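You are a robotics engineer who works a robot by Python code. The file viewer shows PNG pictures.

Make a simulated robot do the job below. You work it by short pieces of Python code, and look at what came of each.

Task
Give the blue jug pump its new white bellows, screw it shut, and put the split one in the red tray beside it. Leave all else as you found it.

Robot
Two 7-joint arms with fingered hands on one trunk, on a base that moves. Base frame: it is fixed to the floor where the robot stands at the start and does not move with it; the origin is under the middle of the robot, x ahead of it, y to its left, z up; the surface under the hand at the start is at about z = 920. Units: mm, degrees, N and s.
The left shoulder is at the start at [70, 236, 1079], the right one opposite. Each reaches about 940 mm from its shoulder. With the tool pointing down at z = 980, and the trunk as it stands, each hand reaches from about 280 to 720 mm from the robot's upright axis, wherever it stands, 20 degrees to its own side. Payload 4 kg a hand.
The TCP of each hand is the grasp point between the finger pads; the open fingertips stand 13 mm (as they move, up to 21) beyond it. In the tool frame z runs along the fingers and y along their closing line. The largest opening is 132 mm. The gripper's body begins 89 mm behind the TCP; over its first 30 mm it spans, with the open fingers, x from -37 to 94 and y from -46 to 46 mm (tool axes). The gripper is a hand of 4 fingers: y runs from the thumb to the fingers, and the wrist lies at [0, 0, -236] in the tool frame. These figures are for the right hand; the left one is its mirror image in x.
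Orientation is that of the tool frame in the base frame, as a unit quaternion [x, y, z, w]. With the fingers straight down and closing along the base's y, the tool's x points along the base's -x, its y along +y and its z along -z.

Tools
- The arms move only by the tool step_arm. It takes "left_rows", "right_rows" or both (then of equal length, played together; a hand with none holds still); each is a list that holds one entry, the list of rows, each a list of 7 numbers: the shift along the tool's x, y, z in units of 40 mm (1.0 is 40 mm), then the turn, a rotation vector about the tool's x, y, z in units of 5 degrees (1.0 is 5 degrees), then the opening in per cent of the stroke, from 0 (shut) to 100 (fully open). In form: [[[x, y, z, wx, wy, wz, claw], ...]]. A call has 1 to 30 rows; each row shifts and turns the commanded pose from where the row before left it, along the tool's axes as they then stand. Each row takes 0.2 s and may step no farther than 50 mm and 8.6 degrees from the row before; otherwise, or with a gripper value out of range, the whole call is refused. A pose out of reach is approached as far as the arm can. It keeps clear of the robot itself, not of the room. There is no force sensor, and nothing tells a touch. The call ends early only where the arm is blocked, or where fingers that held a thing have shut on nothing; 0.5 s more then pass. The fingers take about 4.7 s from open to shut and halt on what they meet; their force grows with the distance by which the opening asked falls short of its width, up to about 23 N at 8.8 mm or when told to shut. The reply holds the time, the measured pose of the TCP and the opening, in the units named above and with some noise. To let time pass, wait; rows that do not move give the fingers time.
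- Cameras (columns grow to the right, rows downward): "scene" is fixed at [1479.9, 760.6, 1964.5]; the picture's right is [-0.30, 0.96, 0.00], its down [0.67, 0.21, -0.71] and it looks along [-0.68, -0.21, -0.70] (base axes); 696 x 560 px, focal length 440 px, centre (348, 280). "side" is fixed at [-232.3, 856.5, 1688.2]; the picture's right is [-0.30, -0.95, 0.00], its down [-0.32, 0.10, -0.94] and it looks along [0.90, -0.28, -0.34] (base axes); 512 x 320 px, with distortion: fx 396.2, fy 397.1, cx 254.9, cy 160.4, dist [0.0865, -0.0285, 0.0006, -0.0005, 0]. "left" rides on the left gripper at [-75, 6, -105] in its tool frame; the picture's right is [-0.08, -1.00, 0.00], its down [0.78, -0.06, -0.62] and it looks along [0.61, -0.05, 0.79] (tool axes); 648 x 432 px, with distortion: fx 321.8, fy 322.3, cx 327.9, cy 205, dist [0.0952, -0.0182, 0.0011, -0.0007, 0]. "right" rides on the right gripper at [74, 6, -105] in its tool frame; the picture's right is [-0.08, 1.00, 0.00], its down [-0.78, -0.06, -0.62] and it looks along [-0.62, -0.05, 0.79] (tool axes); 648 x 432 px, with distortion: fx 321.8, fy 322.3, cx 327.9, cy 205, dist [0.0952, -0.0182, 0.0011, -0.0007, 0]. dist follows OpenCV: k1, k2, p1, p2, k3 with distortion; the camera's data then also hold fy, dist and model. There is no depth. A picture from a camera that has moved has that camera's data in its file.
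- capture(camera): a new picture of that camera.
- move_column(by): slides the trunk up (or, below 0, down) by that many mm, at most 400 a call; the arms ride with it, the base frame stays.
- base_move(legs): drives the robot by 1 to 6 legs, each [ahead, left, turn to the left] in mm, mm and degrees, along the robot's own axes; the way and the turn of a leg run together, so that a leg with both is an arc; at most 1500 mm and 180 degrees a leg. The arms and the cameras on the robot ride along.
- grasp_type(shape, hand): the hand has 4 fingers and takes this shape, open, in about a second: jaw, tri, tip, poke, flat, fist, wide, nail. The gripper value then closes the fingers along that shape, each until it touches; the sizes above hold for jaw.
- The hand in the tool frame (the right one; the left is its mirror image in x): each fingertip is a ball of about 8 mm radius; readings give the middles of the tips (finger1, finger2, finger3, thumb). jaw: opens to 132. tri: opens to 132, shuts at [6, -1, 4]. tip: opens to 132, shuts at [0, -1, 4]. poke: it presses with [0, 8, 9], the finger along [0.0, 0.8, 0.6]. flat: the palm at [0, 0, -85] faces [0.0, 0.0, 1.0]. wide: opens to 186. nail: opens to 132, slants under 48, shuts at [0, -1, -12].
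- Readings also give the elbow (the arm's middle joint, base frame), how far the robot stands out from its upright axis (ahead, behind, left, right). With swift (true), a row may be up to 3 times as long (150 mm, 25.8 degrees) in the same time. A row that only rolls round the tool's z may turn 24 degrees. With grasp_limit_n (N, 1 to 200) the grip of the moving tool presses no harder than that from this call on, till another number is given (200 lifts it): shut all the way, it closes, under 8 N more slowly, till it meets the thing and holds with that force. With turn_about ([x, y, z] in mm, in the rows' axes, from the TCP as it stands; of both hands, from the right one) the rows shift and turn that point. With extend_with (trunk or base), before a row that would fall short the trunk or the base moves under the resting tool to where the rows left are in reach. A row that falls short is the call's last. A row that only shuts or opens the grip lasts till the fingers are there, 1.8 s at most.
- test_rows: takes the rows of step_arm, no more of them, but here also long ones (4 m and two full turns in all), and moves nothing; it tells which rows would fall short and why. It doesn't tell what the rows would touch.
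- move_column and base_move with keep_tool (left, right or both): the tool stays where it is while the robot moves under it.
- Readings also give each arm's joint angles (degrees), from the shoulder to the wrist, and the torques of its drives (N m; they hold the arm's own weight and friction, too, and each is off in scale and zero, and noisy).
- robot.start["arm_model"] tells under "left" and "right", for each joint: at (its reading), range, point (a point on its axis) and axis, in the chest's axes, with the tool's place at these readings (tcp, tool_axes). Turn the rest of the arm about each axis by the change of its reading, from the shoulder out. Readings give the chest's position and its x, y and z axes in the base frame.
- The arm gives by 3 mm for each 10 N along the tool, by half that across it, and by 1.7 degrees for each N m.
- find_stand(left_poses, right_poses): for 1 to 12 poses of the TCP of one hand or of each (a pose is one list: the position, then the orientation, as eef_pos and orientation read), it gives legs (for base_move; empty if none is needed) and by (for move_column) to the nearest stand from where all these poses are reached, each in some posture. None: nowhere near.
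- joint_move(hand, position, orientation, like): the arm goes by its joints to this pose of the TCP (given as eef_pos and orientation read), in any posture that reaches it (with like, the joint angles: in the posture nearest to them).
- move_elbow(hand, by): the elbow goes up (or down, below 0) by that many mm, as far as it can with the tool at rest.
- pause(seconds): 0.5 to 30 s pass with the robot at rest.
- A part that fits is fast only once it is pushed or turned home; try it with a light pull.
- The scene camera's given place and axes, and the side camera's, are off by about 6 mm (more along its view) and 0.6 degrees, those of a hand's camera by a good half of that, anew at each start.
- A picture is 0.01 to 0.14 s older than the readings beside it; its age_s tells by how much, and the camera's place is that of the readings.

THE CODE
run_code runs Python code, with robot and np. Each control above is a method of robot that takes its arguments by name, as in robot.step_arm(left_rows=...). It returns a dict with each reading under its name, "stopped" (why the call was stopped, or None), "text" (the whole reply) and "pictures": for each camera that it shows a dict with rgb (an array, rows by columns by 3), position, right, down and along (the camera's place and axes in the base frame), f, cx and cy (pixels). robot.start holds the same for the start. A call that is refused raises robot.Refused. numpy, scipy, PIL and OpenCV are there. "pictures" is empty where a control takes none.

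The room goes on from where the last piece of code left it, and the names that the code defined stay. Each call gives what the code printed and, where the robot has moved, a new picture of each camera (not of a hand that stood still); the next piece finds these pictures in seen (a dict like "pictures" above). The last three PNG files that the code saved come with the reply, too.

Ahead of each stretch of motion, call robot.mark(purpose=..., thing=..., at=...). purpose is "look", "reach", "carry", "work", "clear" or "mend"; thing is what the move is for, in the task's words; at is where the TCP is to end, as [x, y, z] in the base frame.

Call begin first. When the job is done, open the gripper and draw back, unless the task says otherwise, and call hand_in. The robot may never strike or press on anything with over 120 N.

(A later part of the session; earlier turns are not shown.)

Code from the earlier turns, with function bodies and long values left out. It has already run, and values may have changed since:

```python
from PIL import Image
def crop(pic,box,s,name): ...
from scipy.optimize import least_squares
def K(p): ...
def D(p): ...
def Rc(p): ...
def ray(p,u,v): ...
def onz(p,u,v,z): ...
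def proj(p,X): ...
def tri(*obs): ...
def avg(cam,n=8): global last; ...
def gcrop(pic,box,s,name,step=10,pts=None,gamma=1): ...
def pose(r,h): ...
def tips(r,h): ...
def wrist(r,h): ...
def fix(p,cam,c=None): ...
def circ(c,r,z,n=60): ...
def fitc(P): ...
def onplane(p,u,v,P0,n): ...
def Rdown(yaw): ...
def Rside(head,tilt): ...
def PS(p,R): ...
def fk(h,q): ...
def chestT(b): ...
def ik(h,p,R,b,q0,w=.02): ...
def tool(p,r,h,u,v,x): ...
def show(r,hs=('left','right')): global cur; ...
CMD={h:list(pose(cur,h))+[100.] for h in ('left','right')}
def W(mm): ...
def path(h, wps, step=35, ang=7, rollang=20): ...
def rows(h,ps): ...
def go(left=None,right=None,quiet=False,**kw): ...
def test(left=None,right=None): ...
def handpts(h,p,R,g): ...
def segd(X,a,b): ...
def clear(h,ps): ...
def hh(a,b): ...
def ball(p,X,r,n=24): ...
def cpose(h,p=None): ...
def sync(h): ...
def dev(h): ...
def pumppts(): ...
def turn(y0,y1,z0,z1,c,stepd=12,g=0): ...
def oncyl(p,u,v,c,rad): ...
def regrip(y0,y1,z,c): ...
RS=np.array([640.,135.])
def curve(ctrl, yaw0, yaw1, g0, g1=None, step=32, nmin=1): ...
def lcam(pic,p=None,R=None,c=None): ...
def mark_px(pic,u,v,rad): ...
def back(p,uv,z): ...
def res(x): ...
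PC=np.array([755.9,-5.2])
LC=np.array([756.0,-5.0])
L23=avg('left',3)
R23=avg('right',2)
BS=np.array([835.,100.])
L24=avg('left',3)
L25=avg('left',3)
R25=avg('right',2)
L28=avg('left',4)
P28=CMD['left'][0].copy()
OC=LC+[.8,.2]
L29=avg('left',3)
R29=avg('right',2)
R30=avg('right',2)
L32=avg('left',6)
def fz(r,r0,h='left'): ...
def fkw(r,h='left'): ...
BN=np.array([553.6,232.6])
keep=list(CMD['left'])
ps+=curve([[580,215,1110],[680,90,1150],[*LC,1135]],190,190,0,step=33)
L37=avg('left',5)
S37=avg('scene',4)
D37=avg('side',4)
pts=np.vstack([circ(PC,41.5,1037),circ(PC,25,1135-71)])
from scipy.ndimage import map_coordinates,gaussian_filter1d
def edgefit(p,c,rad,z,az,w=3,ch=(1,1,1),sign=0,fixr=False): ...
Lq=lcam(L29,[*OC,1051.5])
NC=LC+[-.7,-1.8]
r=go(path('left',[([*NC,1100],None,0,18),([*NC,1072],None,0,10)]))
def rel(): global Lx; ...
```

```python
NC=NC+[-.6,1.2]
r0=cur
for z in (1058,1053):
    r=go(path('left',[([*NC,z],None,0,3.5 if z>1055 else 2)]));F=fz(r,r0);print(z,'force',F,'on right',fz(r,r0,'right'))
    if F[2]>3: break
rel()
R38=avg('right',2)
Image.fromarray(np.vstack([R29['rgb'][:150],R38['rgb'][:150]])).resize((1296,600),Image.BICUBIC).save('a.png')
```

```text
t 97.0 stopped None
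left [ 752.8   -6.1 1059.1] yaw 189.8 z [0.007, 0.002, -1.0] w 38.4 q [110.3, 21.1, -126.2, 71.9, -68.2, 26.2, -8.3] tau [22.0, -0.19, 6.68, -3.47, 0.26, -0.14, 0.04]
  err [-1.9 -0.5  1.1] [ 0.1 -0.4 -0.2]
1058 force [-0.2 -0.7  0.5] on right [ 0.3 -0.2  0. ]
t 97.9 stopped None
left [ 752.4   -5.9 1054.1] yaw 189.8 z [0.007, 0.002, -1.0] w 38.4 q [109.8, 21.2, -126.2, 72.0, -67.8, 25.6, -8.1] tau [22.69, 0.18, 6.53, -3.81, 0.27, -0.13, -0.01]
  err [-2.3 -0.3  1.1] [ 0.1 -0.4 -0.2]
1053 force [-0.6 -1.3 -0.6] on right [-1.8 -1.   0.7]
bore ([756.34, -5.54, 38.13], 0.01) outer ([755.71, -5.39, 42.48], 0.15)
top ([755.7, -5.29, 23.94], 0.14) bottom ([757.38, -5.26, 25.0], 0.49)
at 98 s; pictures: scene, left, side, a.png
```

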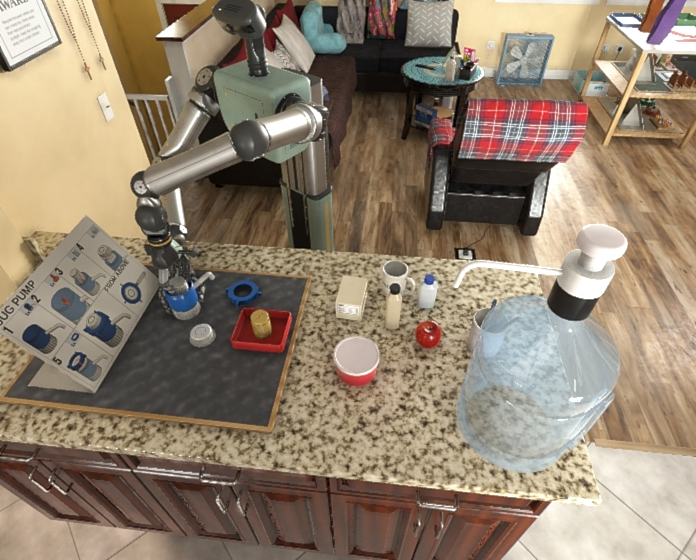

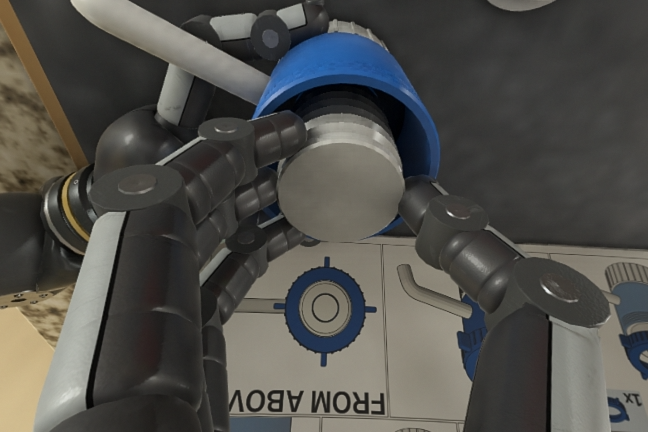

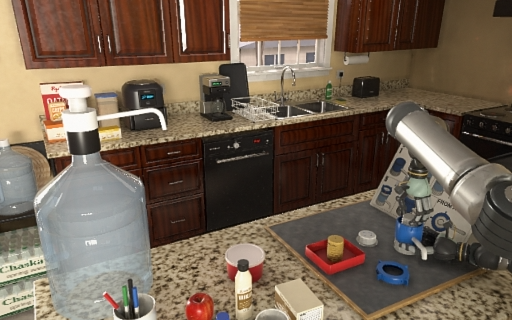

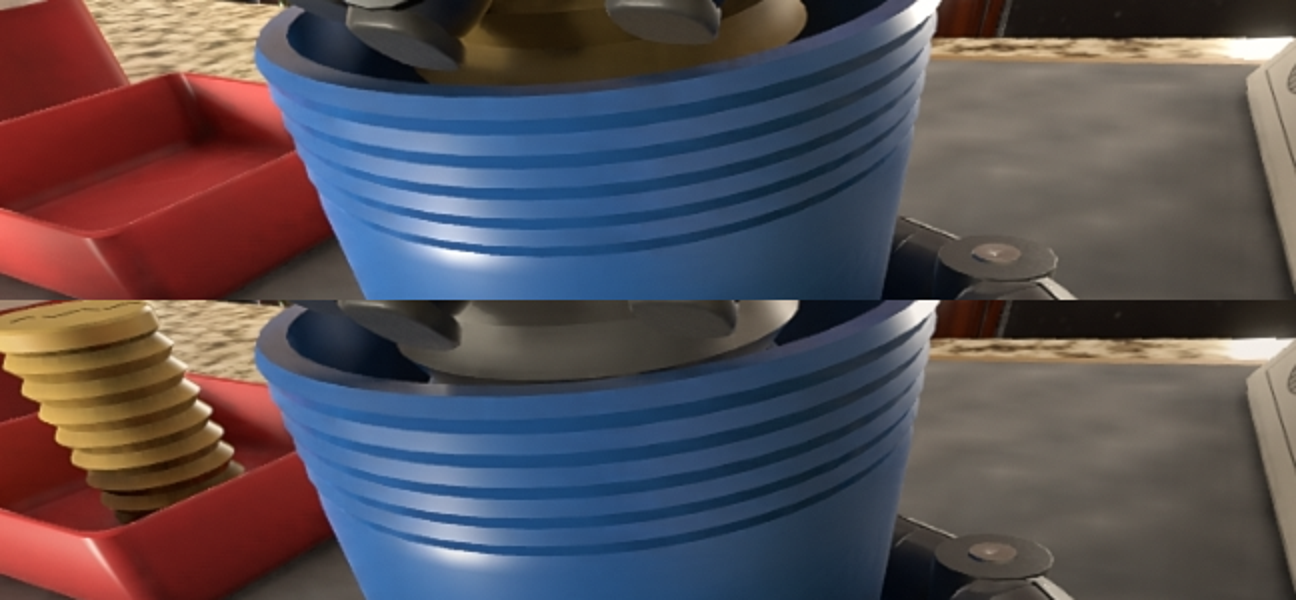

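```python
robot.mark(purpose='work',thing='new white bellows',at=[*NC,1049])
NC=NC+[.4,0]
for z in (1050,1048.3,1046.8):
    r=go(path('left',[([*NC,z],None,0,2)]));F=fz(r,r0);print(z,'force',F,'on right',fz(r,r0,'right'),r['left_fingertips'])
    if F[2]>5: break
rel()
R39=avg('right',2)
Image.fromarray(np.vstack([R25['rgb'][:110],R29['rgb'][:110],R38['rgb'][:110],R39['rgb'][:110]])[:,110:490]).resize((1140,1320),Image.BICUBIC).save('a.png')
```

```text
t 98.5 stopped None
left [ 753.3   -6.6 1051.9] yaw 189.8 z [0.007, 0.002, -1.0] w 38.4 q [109.5, 21.1, -126.2, 71.8, -67.6, 25.6, -8.1] tau [22.53, -0.99, 7.04, -3.15, 0.23, -0.09, 0.01]
  err [-1.8 -1.   1.9] [ 0.1 -0.4 -0.2]
1050 force [ 0.9 -0.1 -0.6] on right [-0.8 -0.6 -0. ] [[-22.9, 20.8, 4.7], [0.6, 29.5, 5.1], [23.4, 19.1, 5.7], [0.0, -33.6, 3.0]]
t 99.1 stopped None
left [ 753.4   -6.4 1051.5] yaw 189.8 z [0.007, -0.001, -1.0] w 38.4 q [109.4, 21.1, -126.2, 71.7, -67.5, 25.5, -8.2] tau [20.69, -0.61, 6.0, -3.47, 0.16, -0.12, -0.04]
  err [-1.7 -0.8  3.2] [-0.  -0.4 -0.2]
1048.3 force [-0.6 -0.4  3. ] on right [-2.3 -1.6  1. ] [[-22.9, 20.8, 4.7], [0.6, 29.5, 5.1], [22.9, 18.2, 5.1], [0.0, -33.6, 3.0]]
t 99.5 stopped None
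left [ 754.5   -6.6 1049.9] yaw 189.8 z [0.008, 0.001, -1.0] w 39.0 q [109.3, 21.0, -126.2, 71.5, -67.5, 25.5, -8.2] tau [18.87, -1.28, 5.36, -3.47, 0.43, -0.26, -0.02]
  err [-0.6 -1.   3.1] [ 0.  -0.5 -0.2]
1046.8 force [-1.9  0.9  7.1] on right [-1.3 -1.5  0.3] [[-22.2, 19.5, 5.2], [0.6, 29.0, 4.7], [23.4, 19.3, 5.1], [0.0, -33.6, 3.0]]
bore ([755.6, -3.17, 37.25], 0.03) outer ([755.05, -2.35, 41.14], 0.15)
top ([756.48, -5.54, 24.13], 0.09) bottom ([757.37, -6.07, 25.0], 0.39)
at 100 s; pictures: scene, left, side, a.png
```

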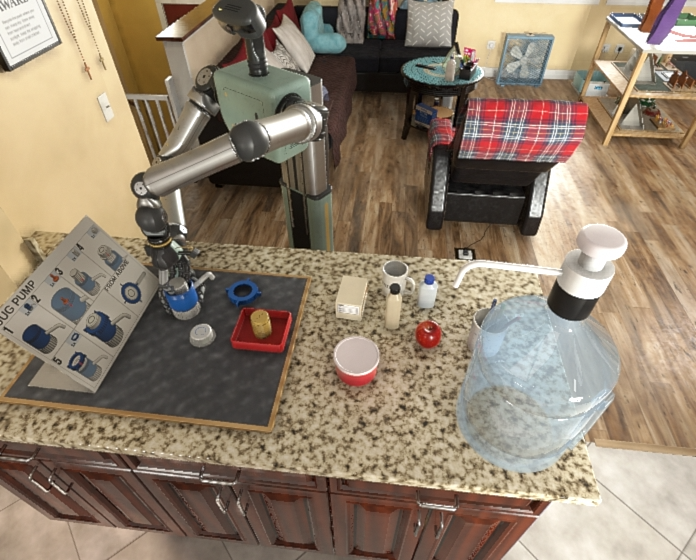

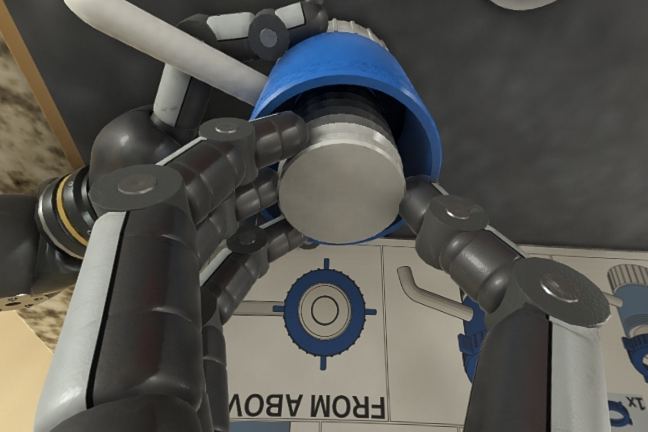

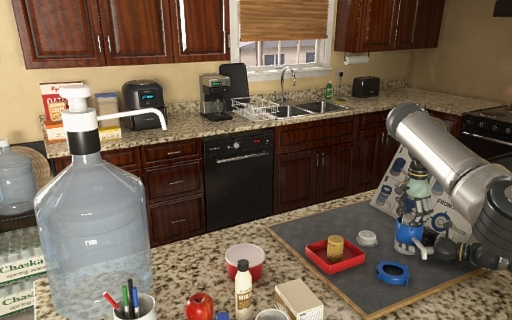

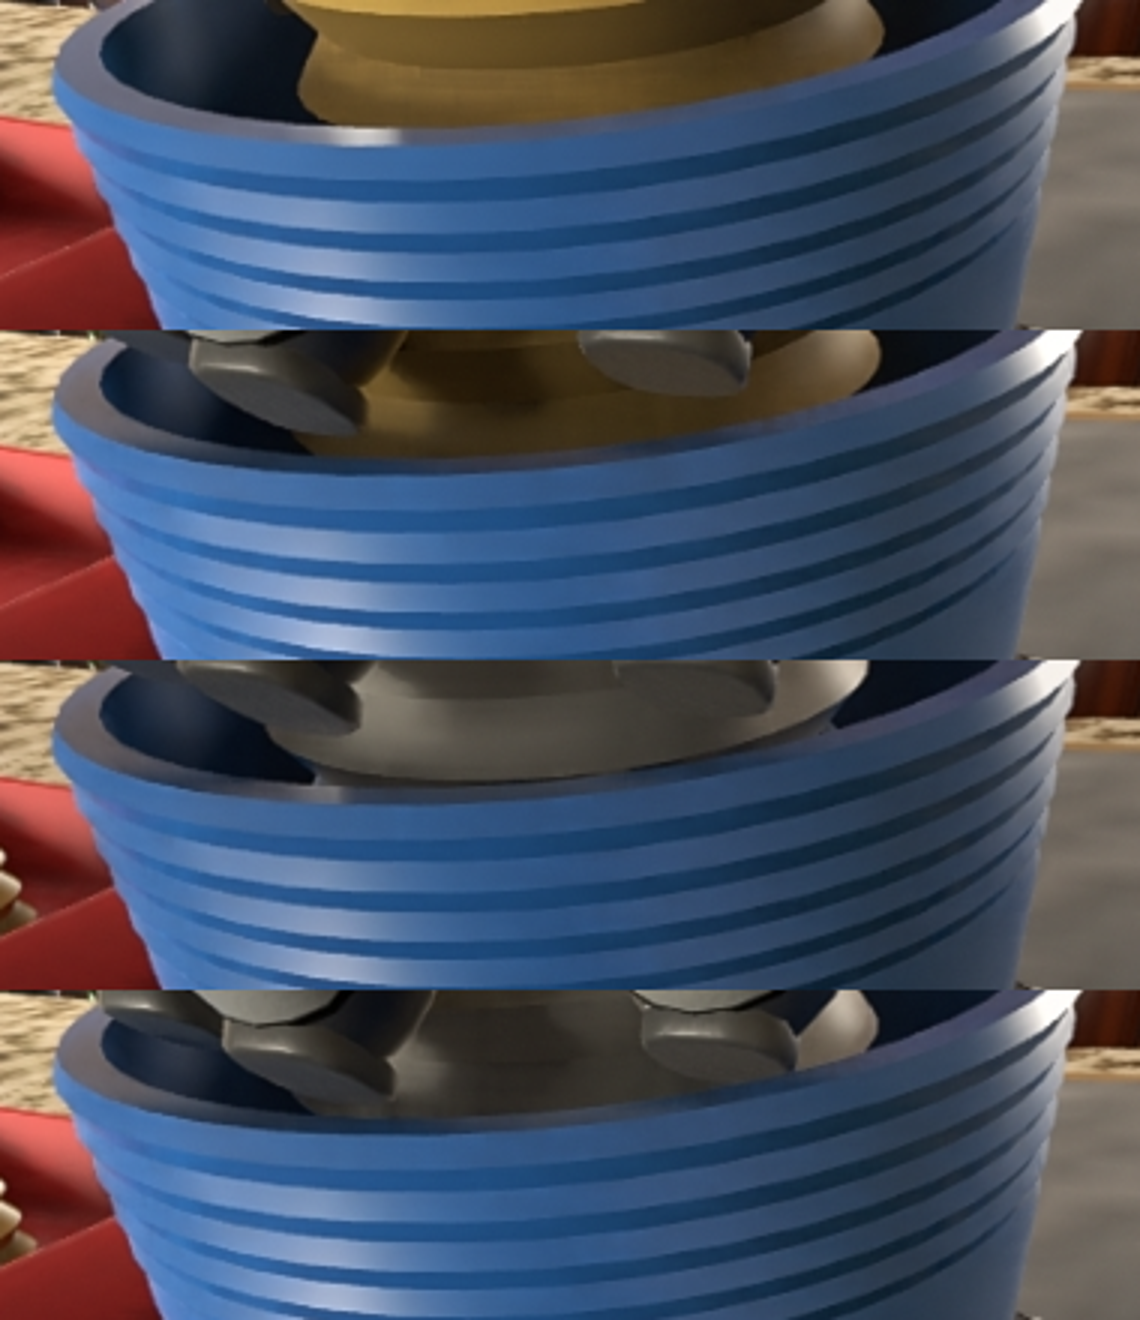

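```python
r=go(path('left',[([*NC,1051.6],None,0,2.5)]));print('force',fz(r,r0),'on right',fz(r,r0,'right'))
R40=avg('right',3)
Image.fromarray(np.vstack([R25['rgb'][:70],R39['rgb'][:70],R40['rgb'][:70],R30['rgb'][:70]])[:,180:440]).resize((1040,1120),Image.BICUBIC).save('a.png')
```

```text
t 100.4 stopped None
left [ 753.1   -6.1 1051.5] yaw 189.9 z [0.004, 0.002, -1.0] w 39.0 q [109.6, 21.2, -126.1, 71.8, -67.8, 25.6, -8.2] tau [22.07, -1.18, 6.28, -3.94, 0.15, 0.04, -0.05]
  err [-2.  -0.5 -0.1] [ 0.1 -0.2 -0.1]
force [-0.5 -0.1  0.9] on right [-2.7 -1.5  0.9]
at 100 s; pictures: scene, side, a.png
```

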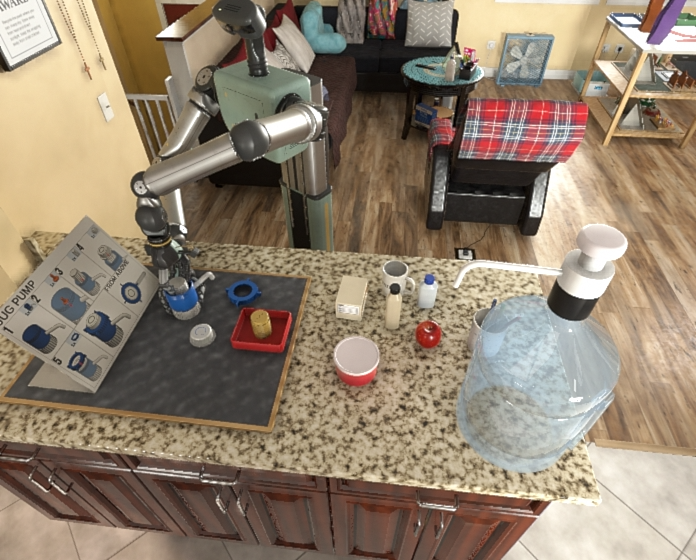

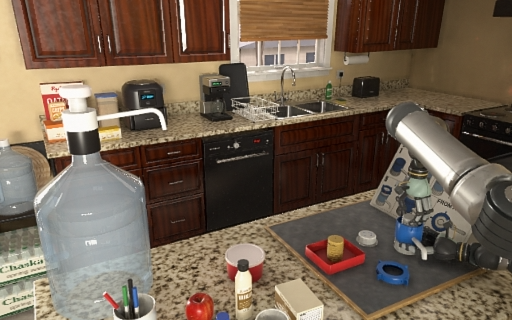

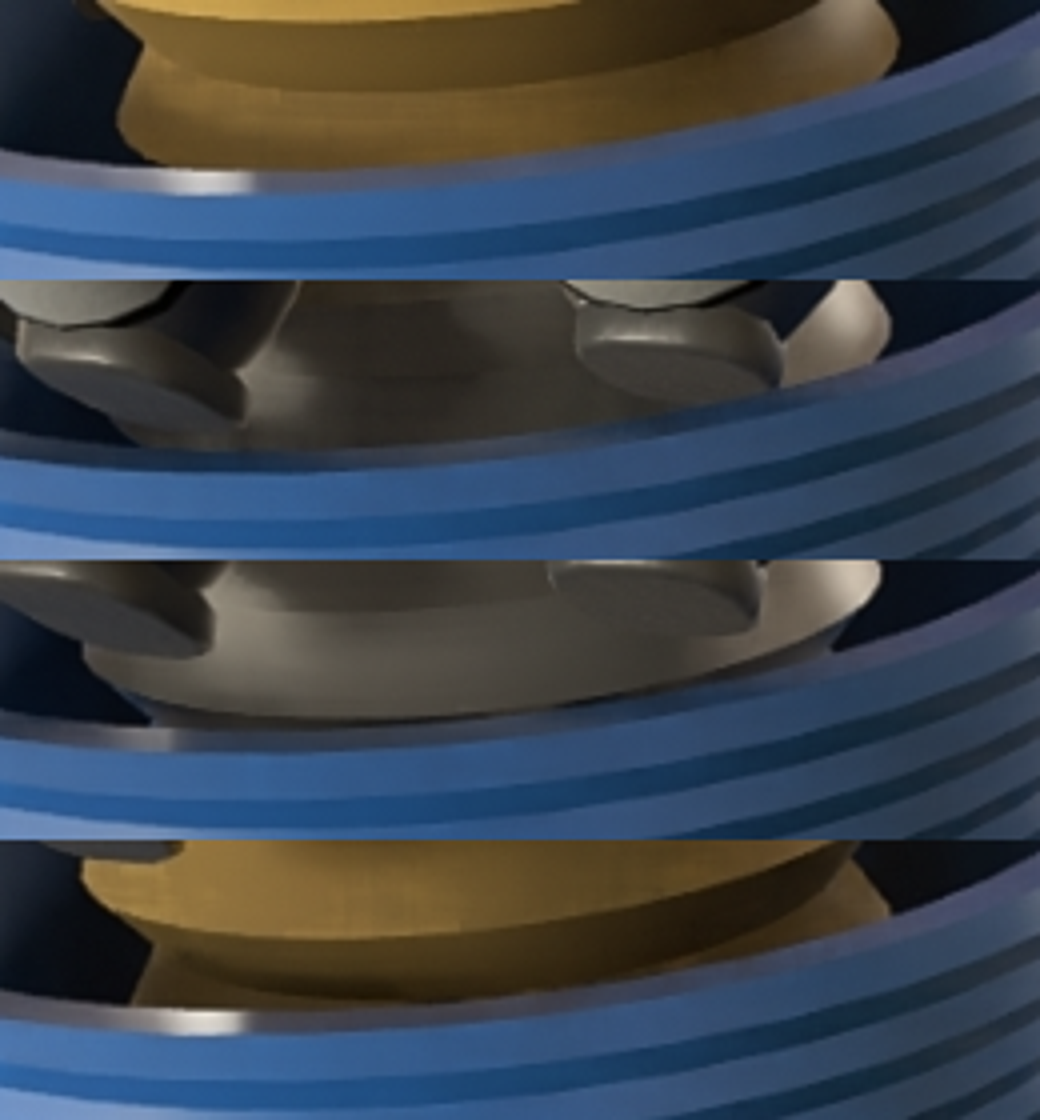

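```python
NC=NC+[.4,0]
r=go(path('left',[([*NC,1047.8],None,0,2)]));print('force',fz(r,r0))
robot.mark(purpose='clear',thing='new white bellows',at=[*NC,1082])
r=go([(np.r_[NC,1049.6],Rdown(190),W(44)),(np.r_[NC,1050.5],Rdown(190),W(50)),(np.r_[NC,1050.5],Rdown(190),W(72))]);print(r['left_fingertips'])
assert min(t[1] for t in r['left_fingertips'][:3])>36
r=go(path('left',[([*NC,1084],None,None,17)]))
L41=avg('left',4);R41=avg('right',3);Lq=lcam(L41)
print('bore',edgefit(Lq,PC,37.85,1037.3,np.arange(0,200,5),2.5,(0,0,1),1),'top',edgefit(Lq,PC,24,1053.5,np.r_[50:150:5,235:330:5],2.5,(1,1,0),0))
Lq=lcam(L28,P28)
print('old: bore',edgefit(Lq,PC,37.85,1037.3,np.arange(0,200,5),2.5,(0,0,1),1),'top',edgefit(Lq,PC+[1,0],24,1053.5,np.r_[50:150:5,235:330:5],2.5,(1,1,0),0))
Image.fromarray(np.vstack([R25['rgb'][:70],R41['rgb'][:70]])[:,180:440]).resize((1040,560),Image.BICUBIC).save('a.png')
```

```text
t 101.3 stopped None
left [ 753.8   -5.5 1050.5] yaw 189.9 z [0.007, -0.001, -1.0] w 38.7 q [109.3, 21.0, -126.2, 71.4, -67.6, 25.5, -8.3] tau [20.24, -0.9, 5.74, -4.04, 0.41, -0.15, -0.03]
  err [-1.7  0.1  2.7] [-0.  -0.4 -0.1]
force [-2.1  0.4  4.7]
t 103.5 stopped None
left [ 753.9   -5.7 1050.6] yaw 189.8 z [0.004, 0.002, -1.0] w 73.2 q [109.3, 21.0, -126.1, 71.3, -67.7, 25.6, -8.4] tau [23.05, 0.14, 6.27, -3.58, 0.13, 0.02, 0.0]
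  err [-1.6 -0.1  0.1] [ 0.1 -0.2 -0.2]
[[-22.8, 44.7, 4.4], [0.2, 44.4, 5.7], [23.5, 45.5, 4.5], [0.0, -46.1, 4.2]]
t 104.4 stopped None
left [ 755.1   -7.  1085.2] yaw 189.8 z [0.004, -0.001, -1.0] w 72.8 q [112.5, 21.0, -125.5, 71.4, -70.6, 27.8, -9.5] tau [21.39, -0.94, 5.91, -4.03, 0.11, 0.09, -0.02]
  err [-0.4 -1.4  1.2] [-0.1 -0.2 -0.2]
bore ([755.98, -4.98, 37.98], 0.0) top ([756.51, -4.44, 23.95], 0.05)
old: bore ([756.57, -4.64, 37.96], 0.04) top ([757.49, -5.09, 23.98], 0.04)
at 104 s; pictures: scene, left, side, a.png
```

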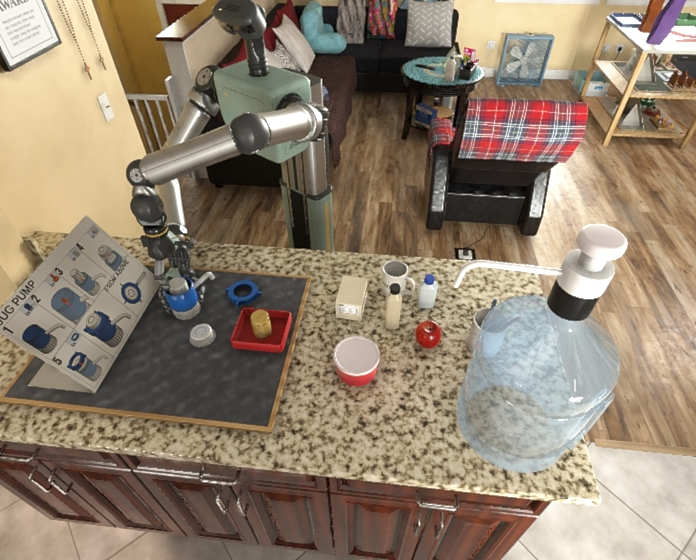

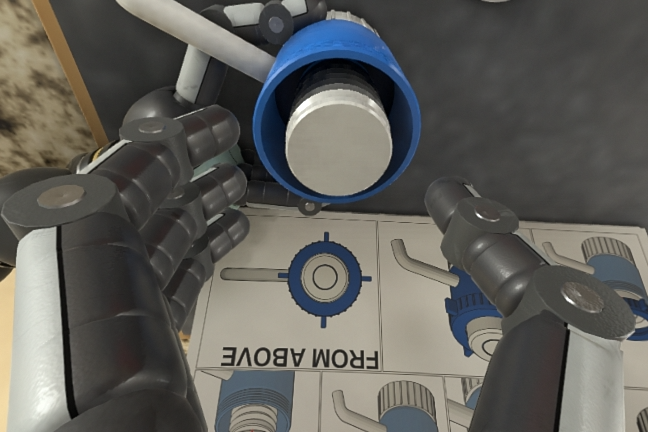

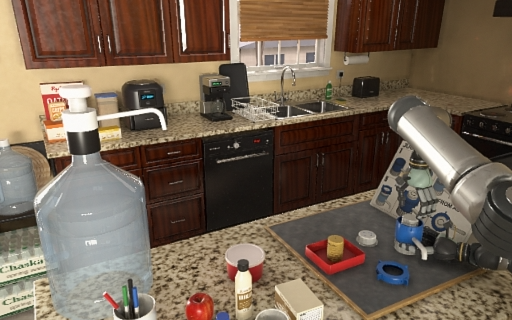

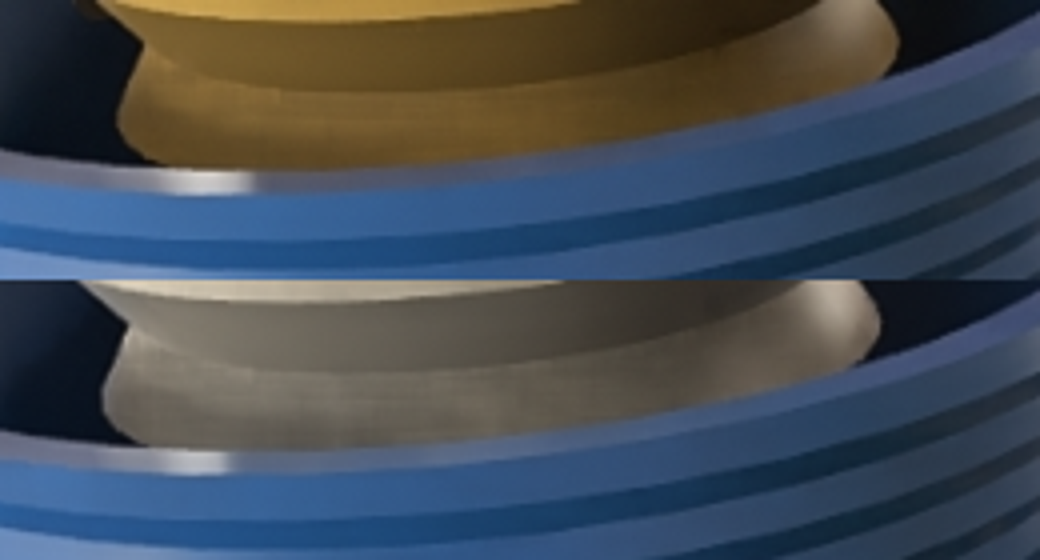

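```python
robot.mark(purpose='reach',thing='white button of the blue jug pump',at=[*BS,954])
ps=curve([[810,65,1100],[*BS,1100],[*BS,990]],190,190,W(76))+[(np.r_[BS,z],Rdown(190),W(76)) for z in (972,960,954)]
print(clear('left',ps).T[2],[(round(np.linalg.norm(a[0][:2]-PC)),round(a[0][2]-13)) for a in ps])
r=go(ps)
L42=avg('left',3);bc=fitc(back(lcam(L42),mark_px(L42,337,207,52),962))[0];print('button',bc)
assert np.linalg.norm(bc[:2]-BS)<3
r=go(path('left',[(None,None,0)]));print(r['left_fingertips'])
robot.mark(purpose='carry',thing='white button of the blue jug pump',at=[*LC,1051])
ps=[(np.r_[BS,968],Rdown(190),0),(np.r_[BS,995],Rdown(190),0)]
keep=list(CMD['left']);CMD['left']=list(ps[-1])
ps+=curve([[*BS,1115],[805,60,1118],[*LC,1094]],190,190,0);CMD['left']=keep
print(clear('left',ps).T[2],[(round(np.linalg.norm(a[0][:2]-PC)),round(a[0][2]-21)) for a in ps])
r=go(ps);dev('left')
def relb(pic=None,p=None):
    global Lx
    Lx=pic or avg('left',4);p=CMD['left'][0] if p is None else np.array(p);Lq=lcam(Lx,p);z=p[2]
    print('bore',edgefit(Lq,PC,37.85,1037.3,np.arange(30,165,5),2.5,(-1,0,1),1))
    print('mark',fitc(back(Lq,mark_px(Lx,337,207,47),z+8))[0],'flange',edgefit(Lq,p[:2],36.5,z-19,np.arange(30,140,4),2.5,(1,1,0),-1))
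relb(L25,[*LC,1106]);relb(L24,[*LC,1075]);relb()
```

```text
[33.8 36.5 33.9 26.6 25.4 30.4 31.6 31.6 31.6 31.6] [(28, 1076), (58, 1079), (87, 1076), (112, 1061), (125, 1035), (130, 1006), (132, 977), (132, 959), (132, 947), (132, 941)]
t 106.9 stopped None
left [835.3  99.5 955.9] yaw 189.8 z [0.004, 0.002, -1.0] w 75.7 q [94.4, 24.0, -126.6, 46.8, -65.4, 25.7, -30.8] tau [24.27, 0.38, 5.3, -3.5, 0.13, -0.12, 0.07]
  err [ 0.3 -0.5  1.9] [ 0.1 -0.2 -0.2]
button [834.4  99.4  14.8]
t 109.4 stopped None
left [835.3  99.5 956.1] yaw 189.8 z [0.004, 0.002, -1.0] w 48.7 q [94.4, 24.0, -126.6, 46.8, -65.4, 25.8, -30.8] tau [22.97, 0.16, 4.46, -3.51, 0.04, -0.11, -0.01]
  err [ 0.3 -0.5  2.1] [ 0.1 -0.2 -0.2]
[[-23.5, 24.5, 4.9], [-0.5, 33.4, 5.3], [23.1, 26.2, 5.1], [-0.7, -38.2, 3.6]]
[42.1 42.1 46.1 50.8 53.1 52.8 50.8 46.6 39. ] [(132, 947), (132, 974), (130, 1004), (125, 1034), (113, 1062), (90, 1081), (60, 1085), (30, 1081), (0, 1073)]
t 111.7 stopped None
left [ 755.9   -4.3 1094.3] yaw 190.0 z [0.007, 0.002, -1.0] w 48.6 q [112.5, 21.6, -123.3, 71.0, -73.3, 26.9, -10.8] tau [21.76, 0.31, 7.08, -3.76, 0.19, 0.11, -0.1]
  err [-0.1  0.7  0.3] [ 0.1 -0.4 -0. ]
dev left [ 755.4   -4.8 1093.4] [-0.6  0.2 -0.6] [ 0.3 -0.4  0. ]
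bore ([755.64, -4.98, 37.96], 0.02)
mark [755.8  -6.2  14.9] flange ([756.0, -6.0, 37.21], 0.07)
bore ([754.88, -5.13, 37.92], 0.03)
mark [755.9  -6.2  14.9] flange ([756.01, -5.91, 37.12], 0.01)
bore ([756.07, -6.5, 37.95], 0.1)
mark [757.   -5.6  14.7] flange ([757.21, -5.58, 37.08], 0.02)
at 112 s; pictures: scene, left, side
```

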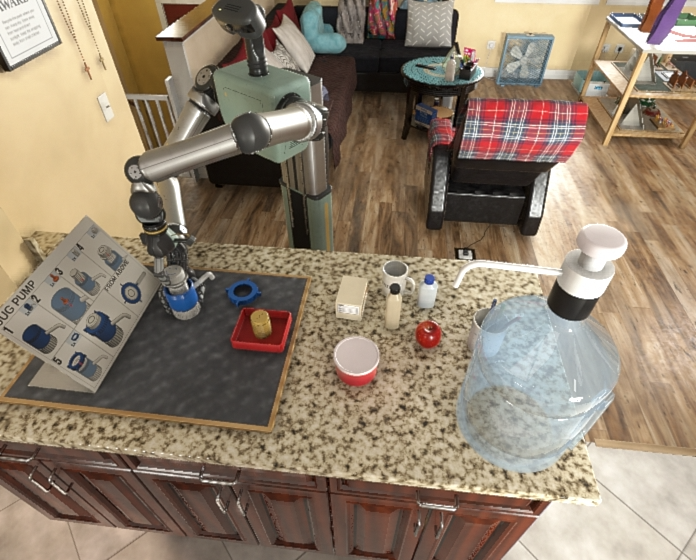

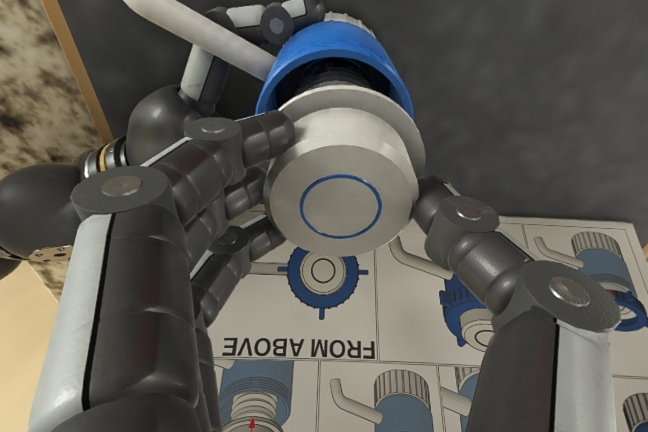

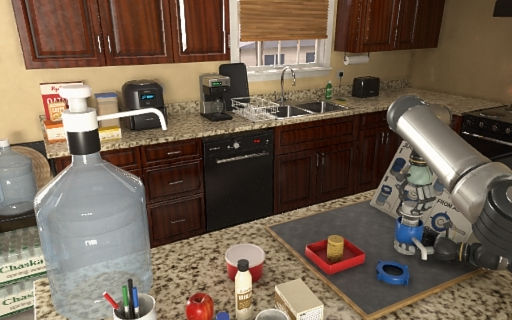

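```python
BC=LC+[-.7,-.8];r0=cur
r=go(path('left',[([*BC,1080],None,0,7),([*BC,1064],None,0,4)]));print(fz(r,r0))
relb()
gcrop(lcam(Lx),(220,0,460,260),4,'b.png',step=20,gamma=.7)
```

```text
t 113.6 stopped None
left [ 753.6   -4.6 1063.9] yaw 189.8 z [0.006, 0.0, -1.0] w 48.6 q [109.5, 21.9, -123.2, 71.0, -71.1, 24.7, -10.0] tau [22.52, -0.88, 6.66, -3.67, 0.24, 0.04, -0.05]
  err [-1.7  1.2 -0.1] [ 0.  -0.3 -0.2]
[ 0.3  0.6 -0.7]
bore ([755.63, -6.03, 37.66], 0.1)
mark [756.3  -6.3  14.8] flange ([756.43, -6.29, 37.0], 0.05)
at 114 s; pictures: scene, left, side, b.png
```

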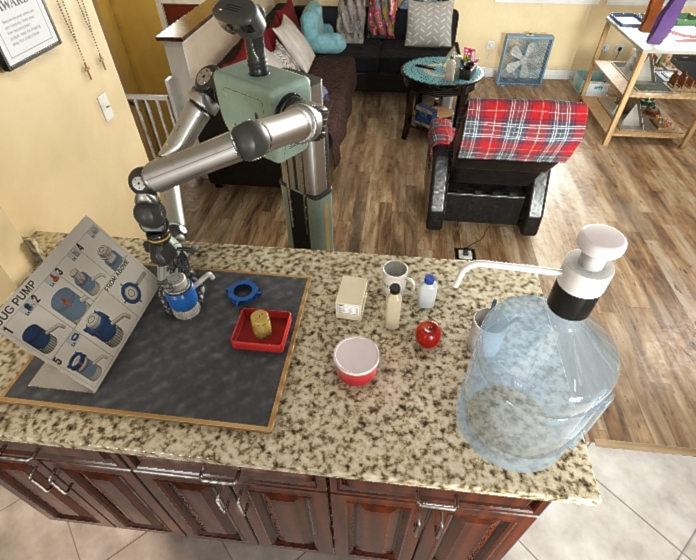

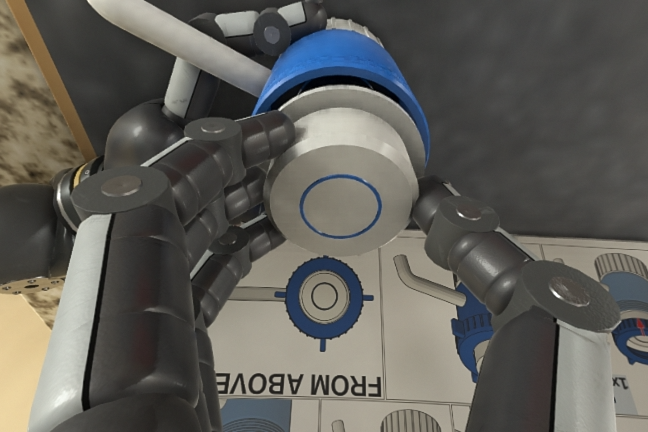

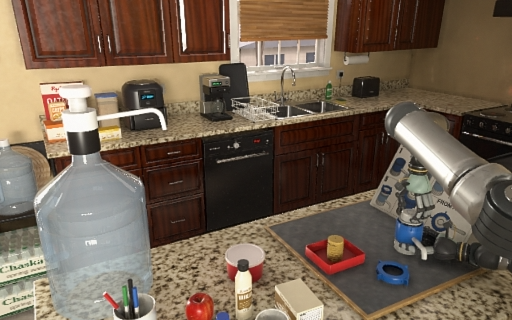

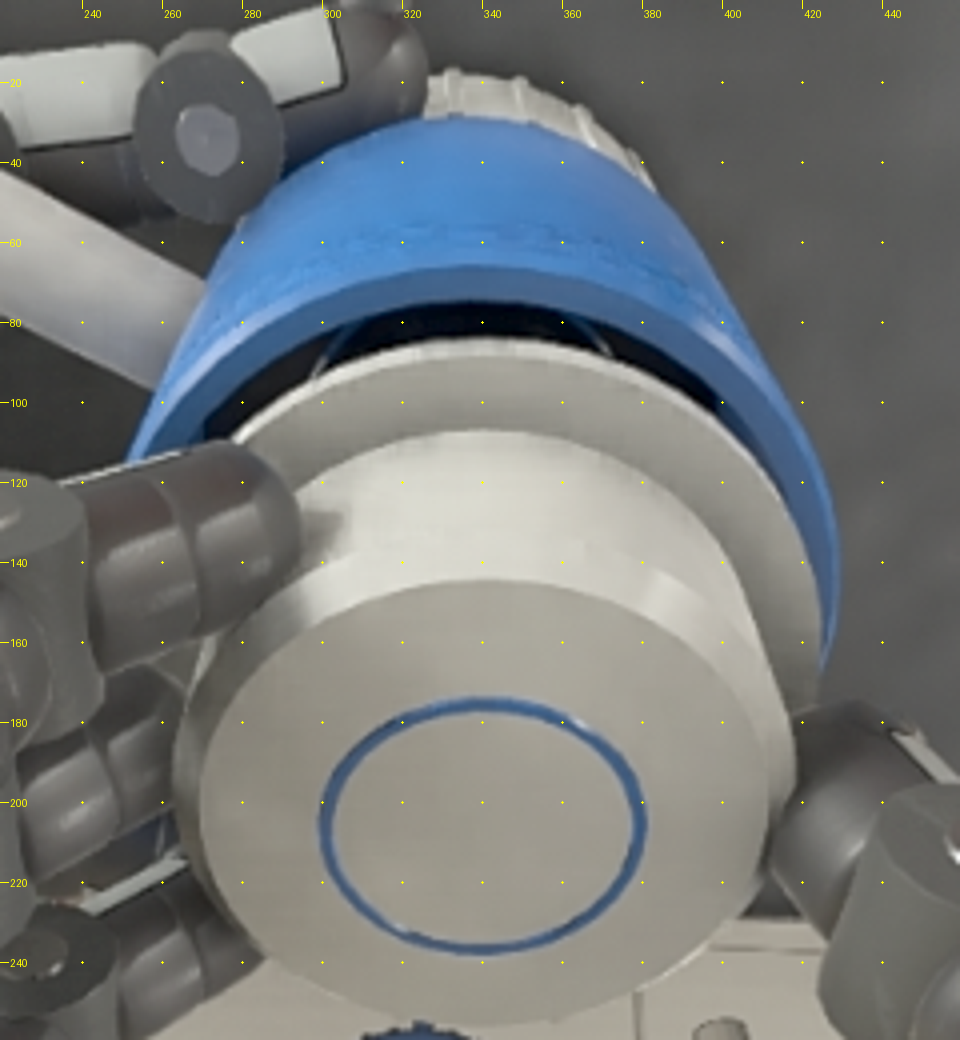

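```python
BC=BC+[-.6,.2];r0=cur
for z in (1054,1051,1049.5):
    r=go(path('left',[([*BC,z],None,0,2.5)]));F=fz(r,r0);print(z,F)
    if F[2]>2.8: break
relb();R43=avg('right',3)
Image.fromarray(np.hstack([L23['rgb'][20:270,230:450],Lx['rgb'][20:270,230:450]])).resize((1320,750),Image.BICUBIC).save('a.png')
Image.fromarray(np.vstack([R23['rgb'][:70],R43['rgb'][:70]])[:,120:480]).resize((1260,490),Image.BICUBIC).save('b.png')
```

```text
t 115.1 stopped None
left [ 753.4   -5.  1055.7] yaw 189.8 z [0.006, 0.0, -1.0] w 48.6 q [108.4, 21.8, -123.2, 71.0, -70.4, 24.0, -9.7] tau [22.86, 0.49, 6.42, -3.75, 0.19, -0.09, 0.02]
  err [-1.3  0.6  1.7] [ 0.  -0.3 -0.2]
1054 [-0.4 -1.7 -0.8]
t 115.7 stopped None
left [ 752.6   -6.3 1054. ] yaw 189.8 z [0.006, 0.0, -1.0] w 48.6 q [108.2, 21.8, -123.1, 70.9, -70.3, 23.8, -9.7] tau [20.87, -1.19, 6.59, -3.6, 0.47, 0.02, -0.03]
  err [-2.1 -0.7  3. ] [ 0.  -0.3 -0.2]
1051 [-0.7  1.2  3.2]
bore ([755.02, -5.06, 37.63], 0.08)
mark [755.8  -6.2  14.8] flange ([756.52, -7.87, 37.52], 0.02)
at 116 s; pictures: scene, left, side, a.png, b.png
```

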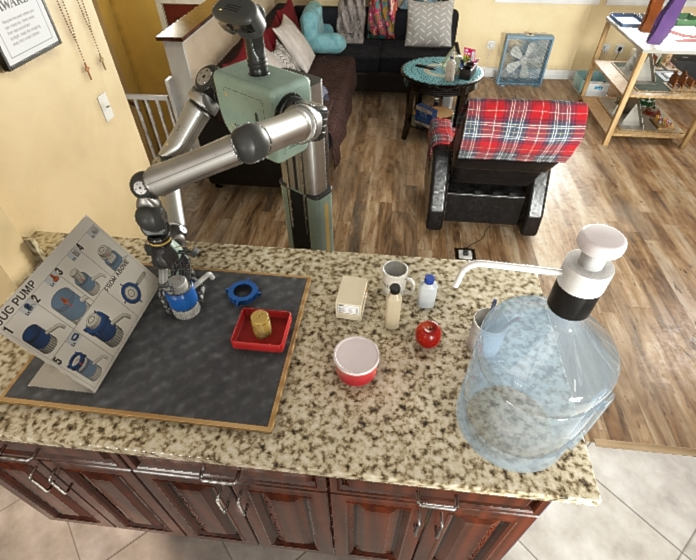

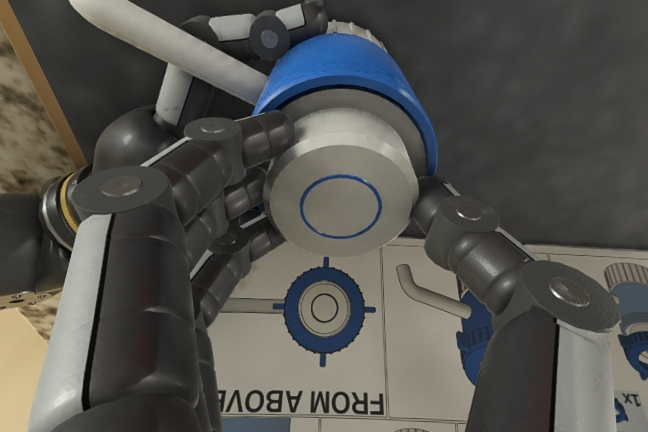

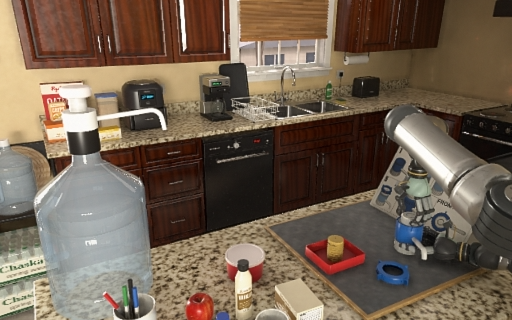

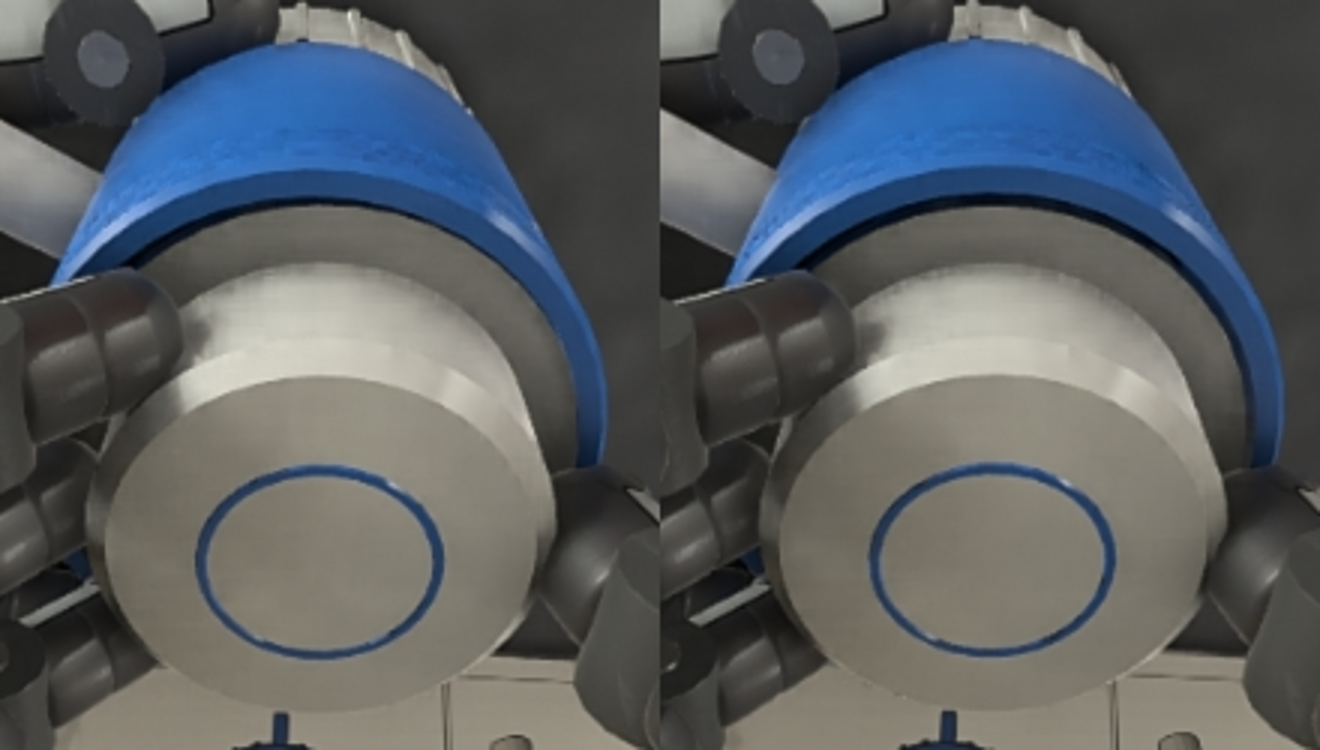

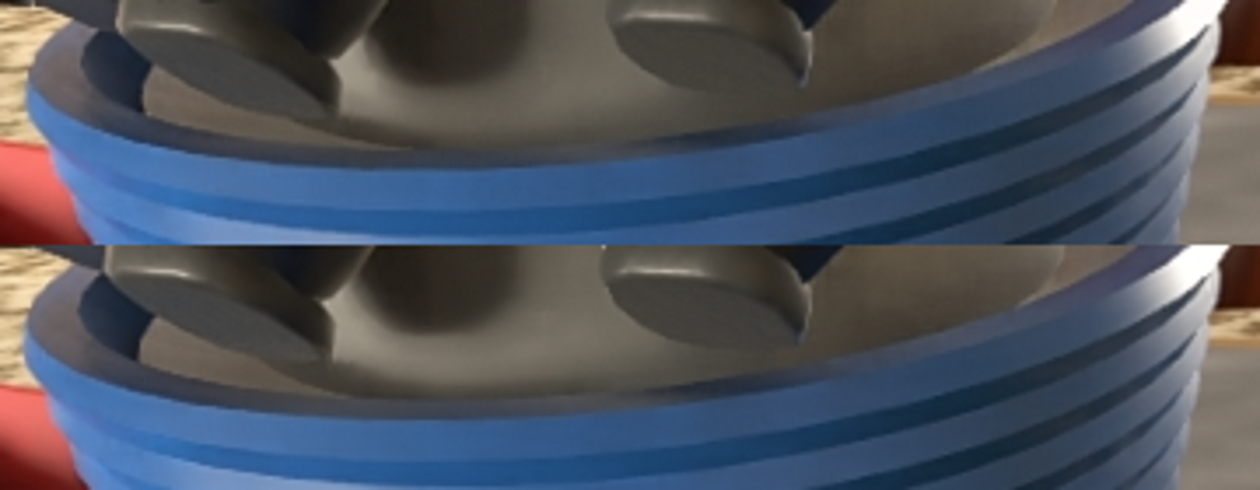

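```python
robot.mark(purpose='clear',thing='white button of the blue jug pump',at=[*BC,1085])
r=go([(np.r_[BC,1051],Rdown(190),W(76))],grasp_limit_n=200);print(r['left_fingertips'])
assert min(t[1] for t in r['left_fingertips'][:3])>38
robot.mark(purpose='reach',thing='screw ring of the blue jug pump',at=[*RS,947])
ps=[(np.r_[BC,1066],Rdown(190),W(80)),(np.r_[BC,1084],Rdown(196),W(86))]
keep=list(CMD['left']);CMD['left']=list(ps[-1])
ps+=curve([[725,45,1120],[*RS,1115],[*RS,985]],196,325.6,W(106));CMD['left']=keep
print(clear('left',ps).T[1:3],[round(hh(a,CMD['right'])) for a in ps],round(hh((np.r_[RS,947],Rdown(325.6),W(106)),CMD['right'])),clear('left',[(np.r_[RS,947],Rdown(325.6),W(106))]))
r=go(ps);dev('left')
L44=avg('left',3);Lq=lcam(L44)
print('ring hole',edgefit(Lq,RS,31,953.3,np.arange(160,320,5),3,(-1,0,1),1),'outer',edgefit(Lq,RS,45.2,953.3,np.r_[25:90:4],3,(-1,0,1),-1,True))
gcrop(Lq,(180,0,500,280),3.5,'b.png',step=20,pts=np.vstack([circ(RS,45.2,953.3)]+[[[*(RS+t*np.array([np.cos(np.radians(a)),np.sin(np.radians(a))])),952] for t in (48,52,56,58)] for a in 325.6+45+90*np.arange(4)]))
```

```text
t 117.4 stopped None
left [ 753.1   -6.3 1052. ] yaw 189.8 z [0.006, 0.0, -1.0] w 78.1 q [108.1, 21.8, -123.2, 71.0, -70.2, 23.7, -9.7] tau [22.72, -0.06, 6.76, -3.31, 0.1, 0.01, -0.01]
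  err [-1.6 -0.7  1. ] [ 0.  -0.3 -0.2]
[[-22.7, 46.0, 4.8], [0.5, 47.6, 5.9], [22.7, 47.1, 5.6], [-0.1, -49.4, 2.8]]
[[49.  67.2 75.  80.4 84.  85.9 86.1 84.6 81.1 76.4 70.  62.  53.3 45.  39.1 37.5 41.5 49.5]
 [12.  30.2 40.2 46.2 49.2 50.9 51.2 50.4 48.5 46.1 44.2 43.9 46.4 52.3 60.3 66.  66.5 65. ]] [21, 23, 22, 29, 36, 43, 51, 60, 69, 78, 89, 92, 90, 87, 81, 75, 71, 70] 73 [[221.1  52.4  65.   -1. ]]
t 121.5 stopped None
left [638.8 134.8 984.1] yaw 325.5 z [-0.003, 0.001, -1.0] w 104.6 q [106.6, 51.3, -122.0, 109.5, -68.9, 3.3, 133.4] tau [17.57, -1.79, 8.03, -0.73, 0.19, -0.16, -0.03]
  err [-1.2 -0.2 -0.9] [ 0.   0.2 -0.1]
dev left [639.1 136.5 983.3] [-0.9  1.5 -1.7] [ 0.1  0.1 -0.1]
ring hole ([642.28, 132.89, 30.66], 0.06) outer ([642.6, 133.43, 45.2], 0.06)
at 122 s; pictures: scene, left, side, b.png
```

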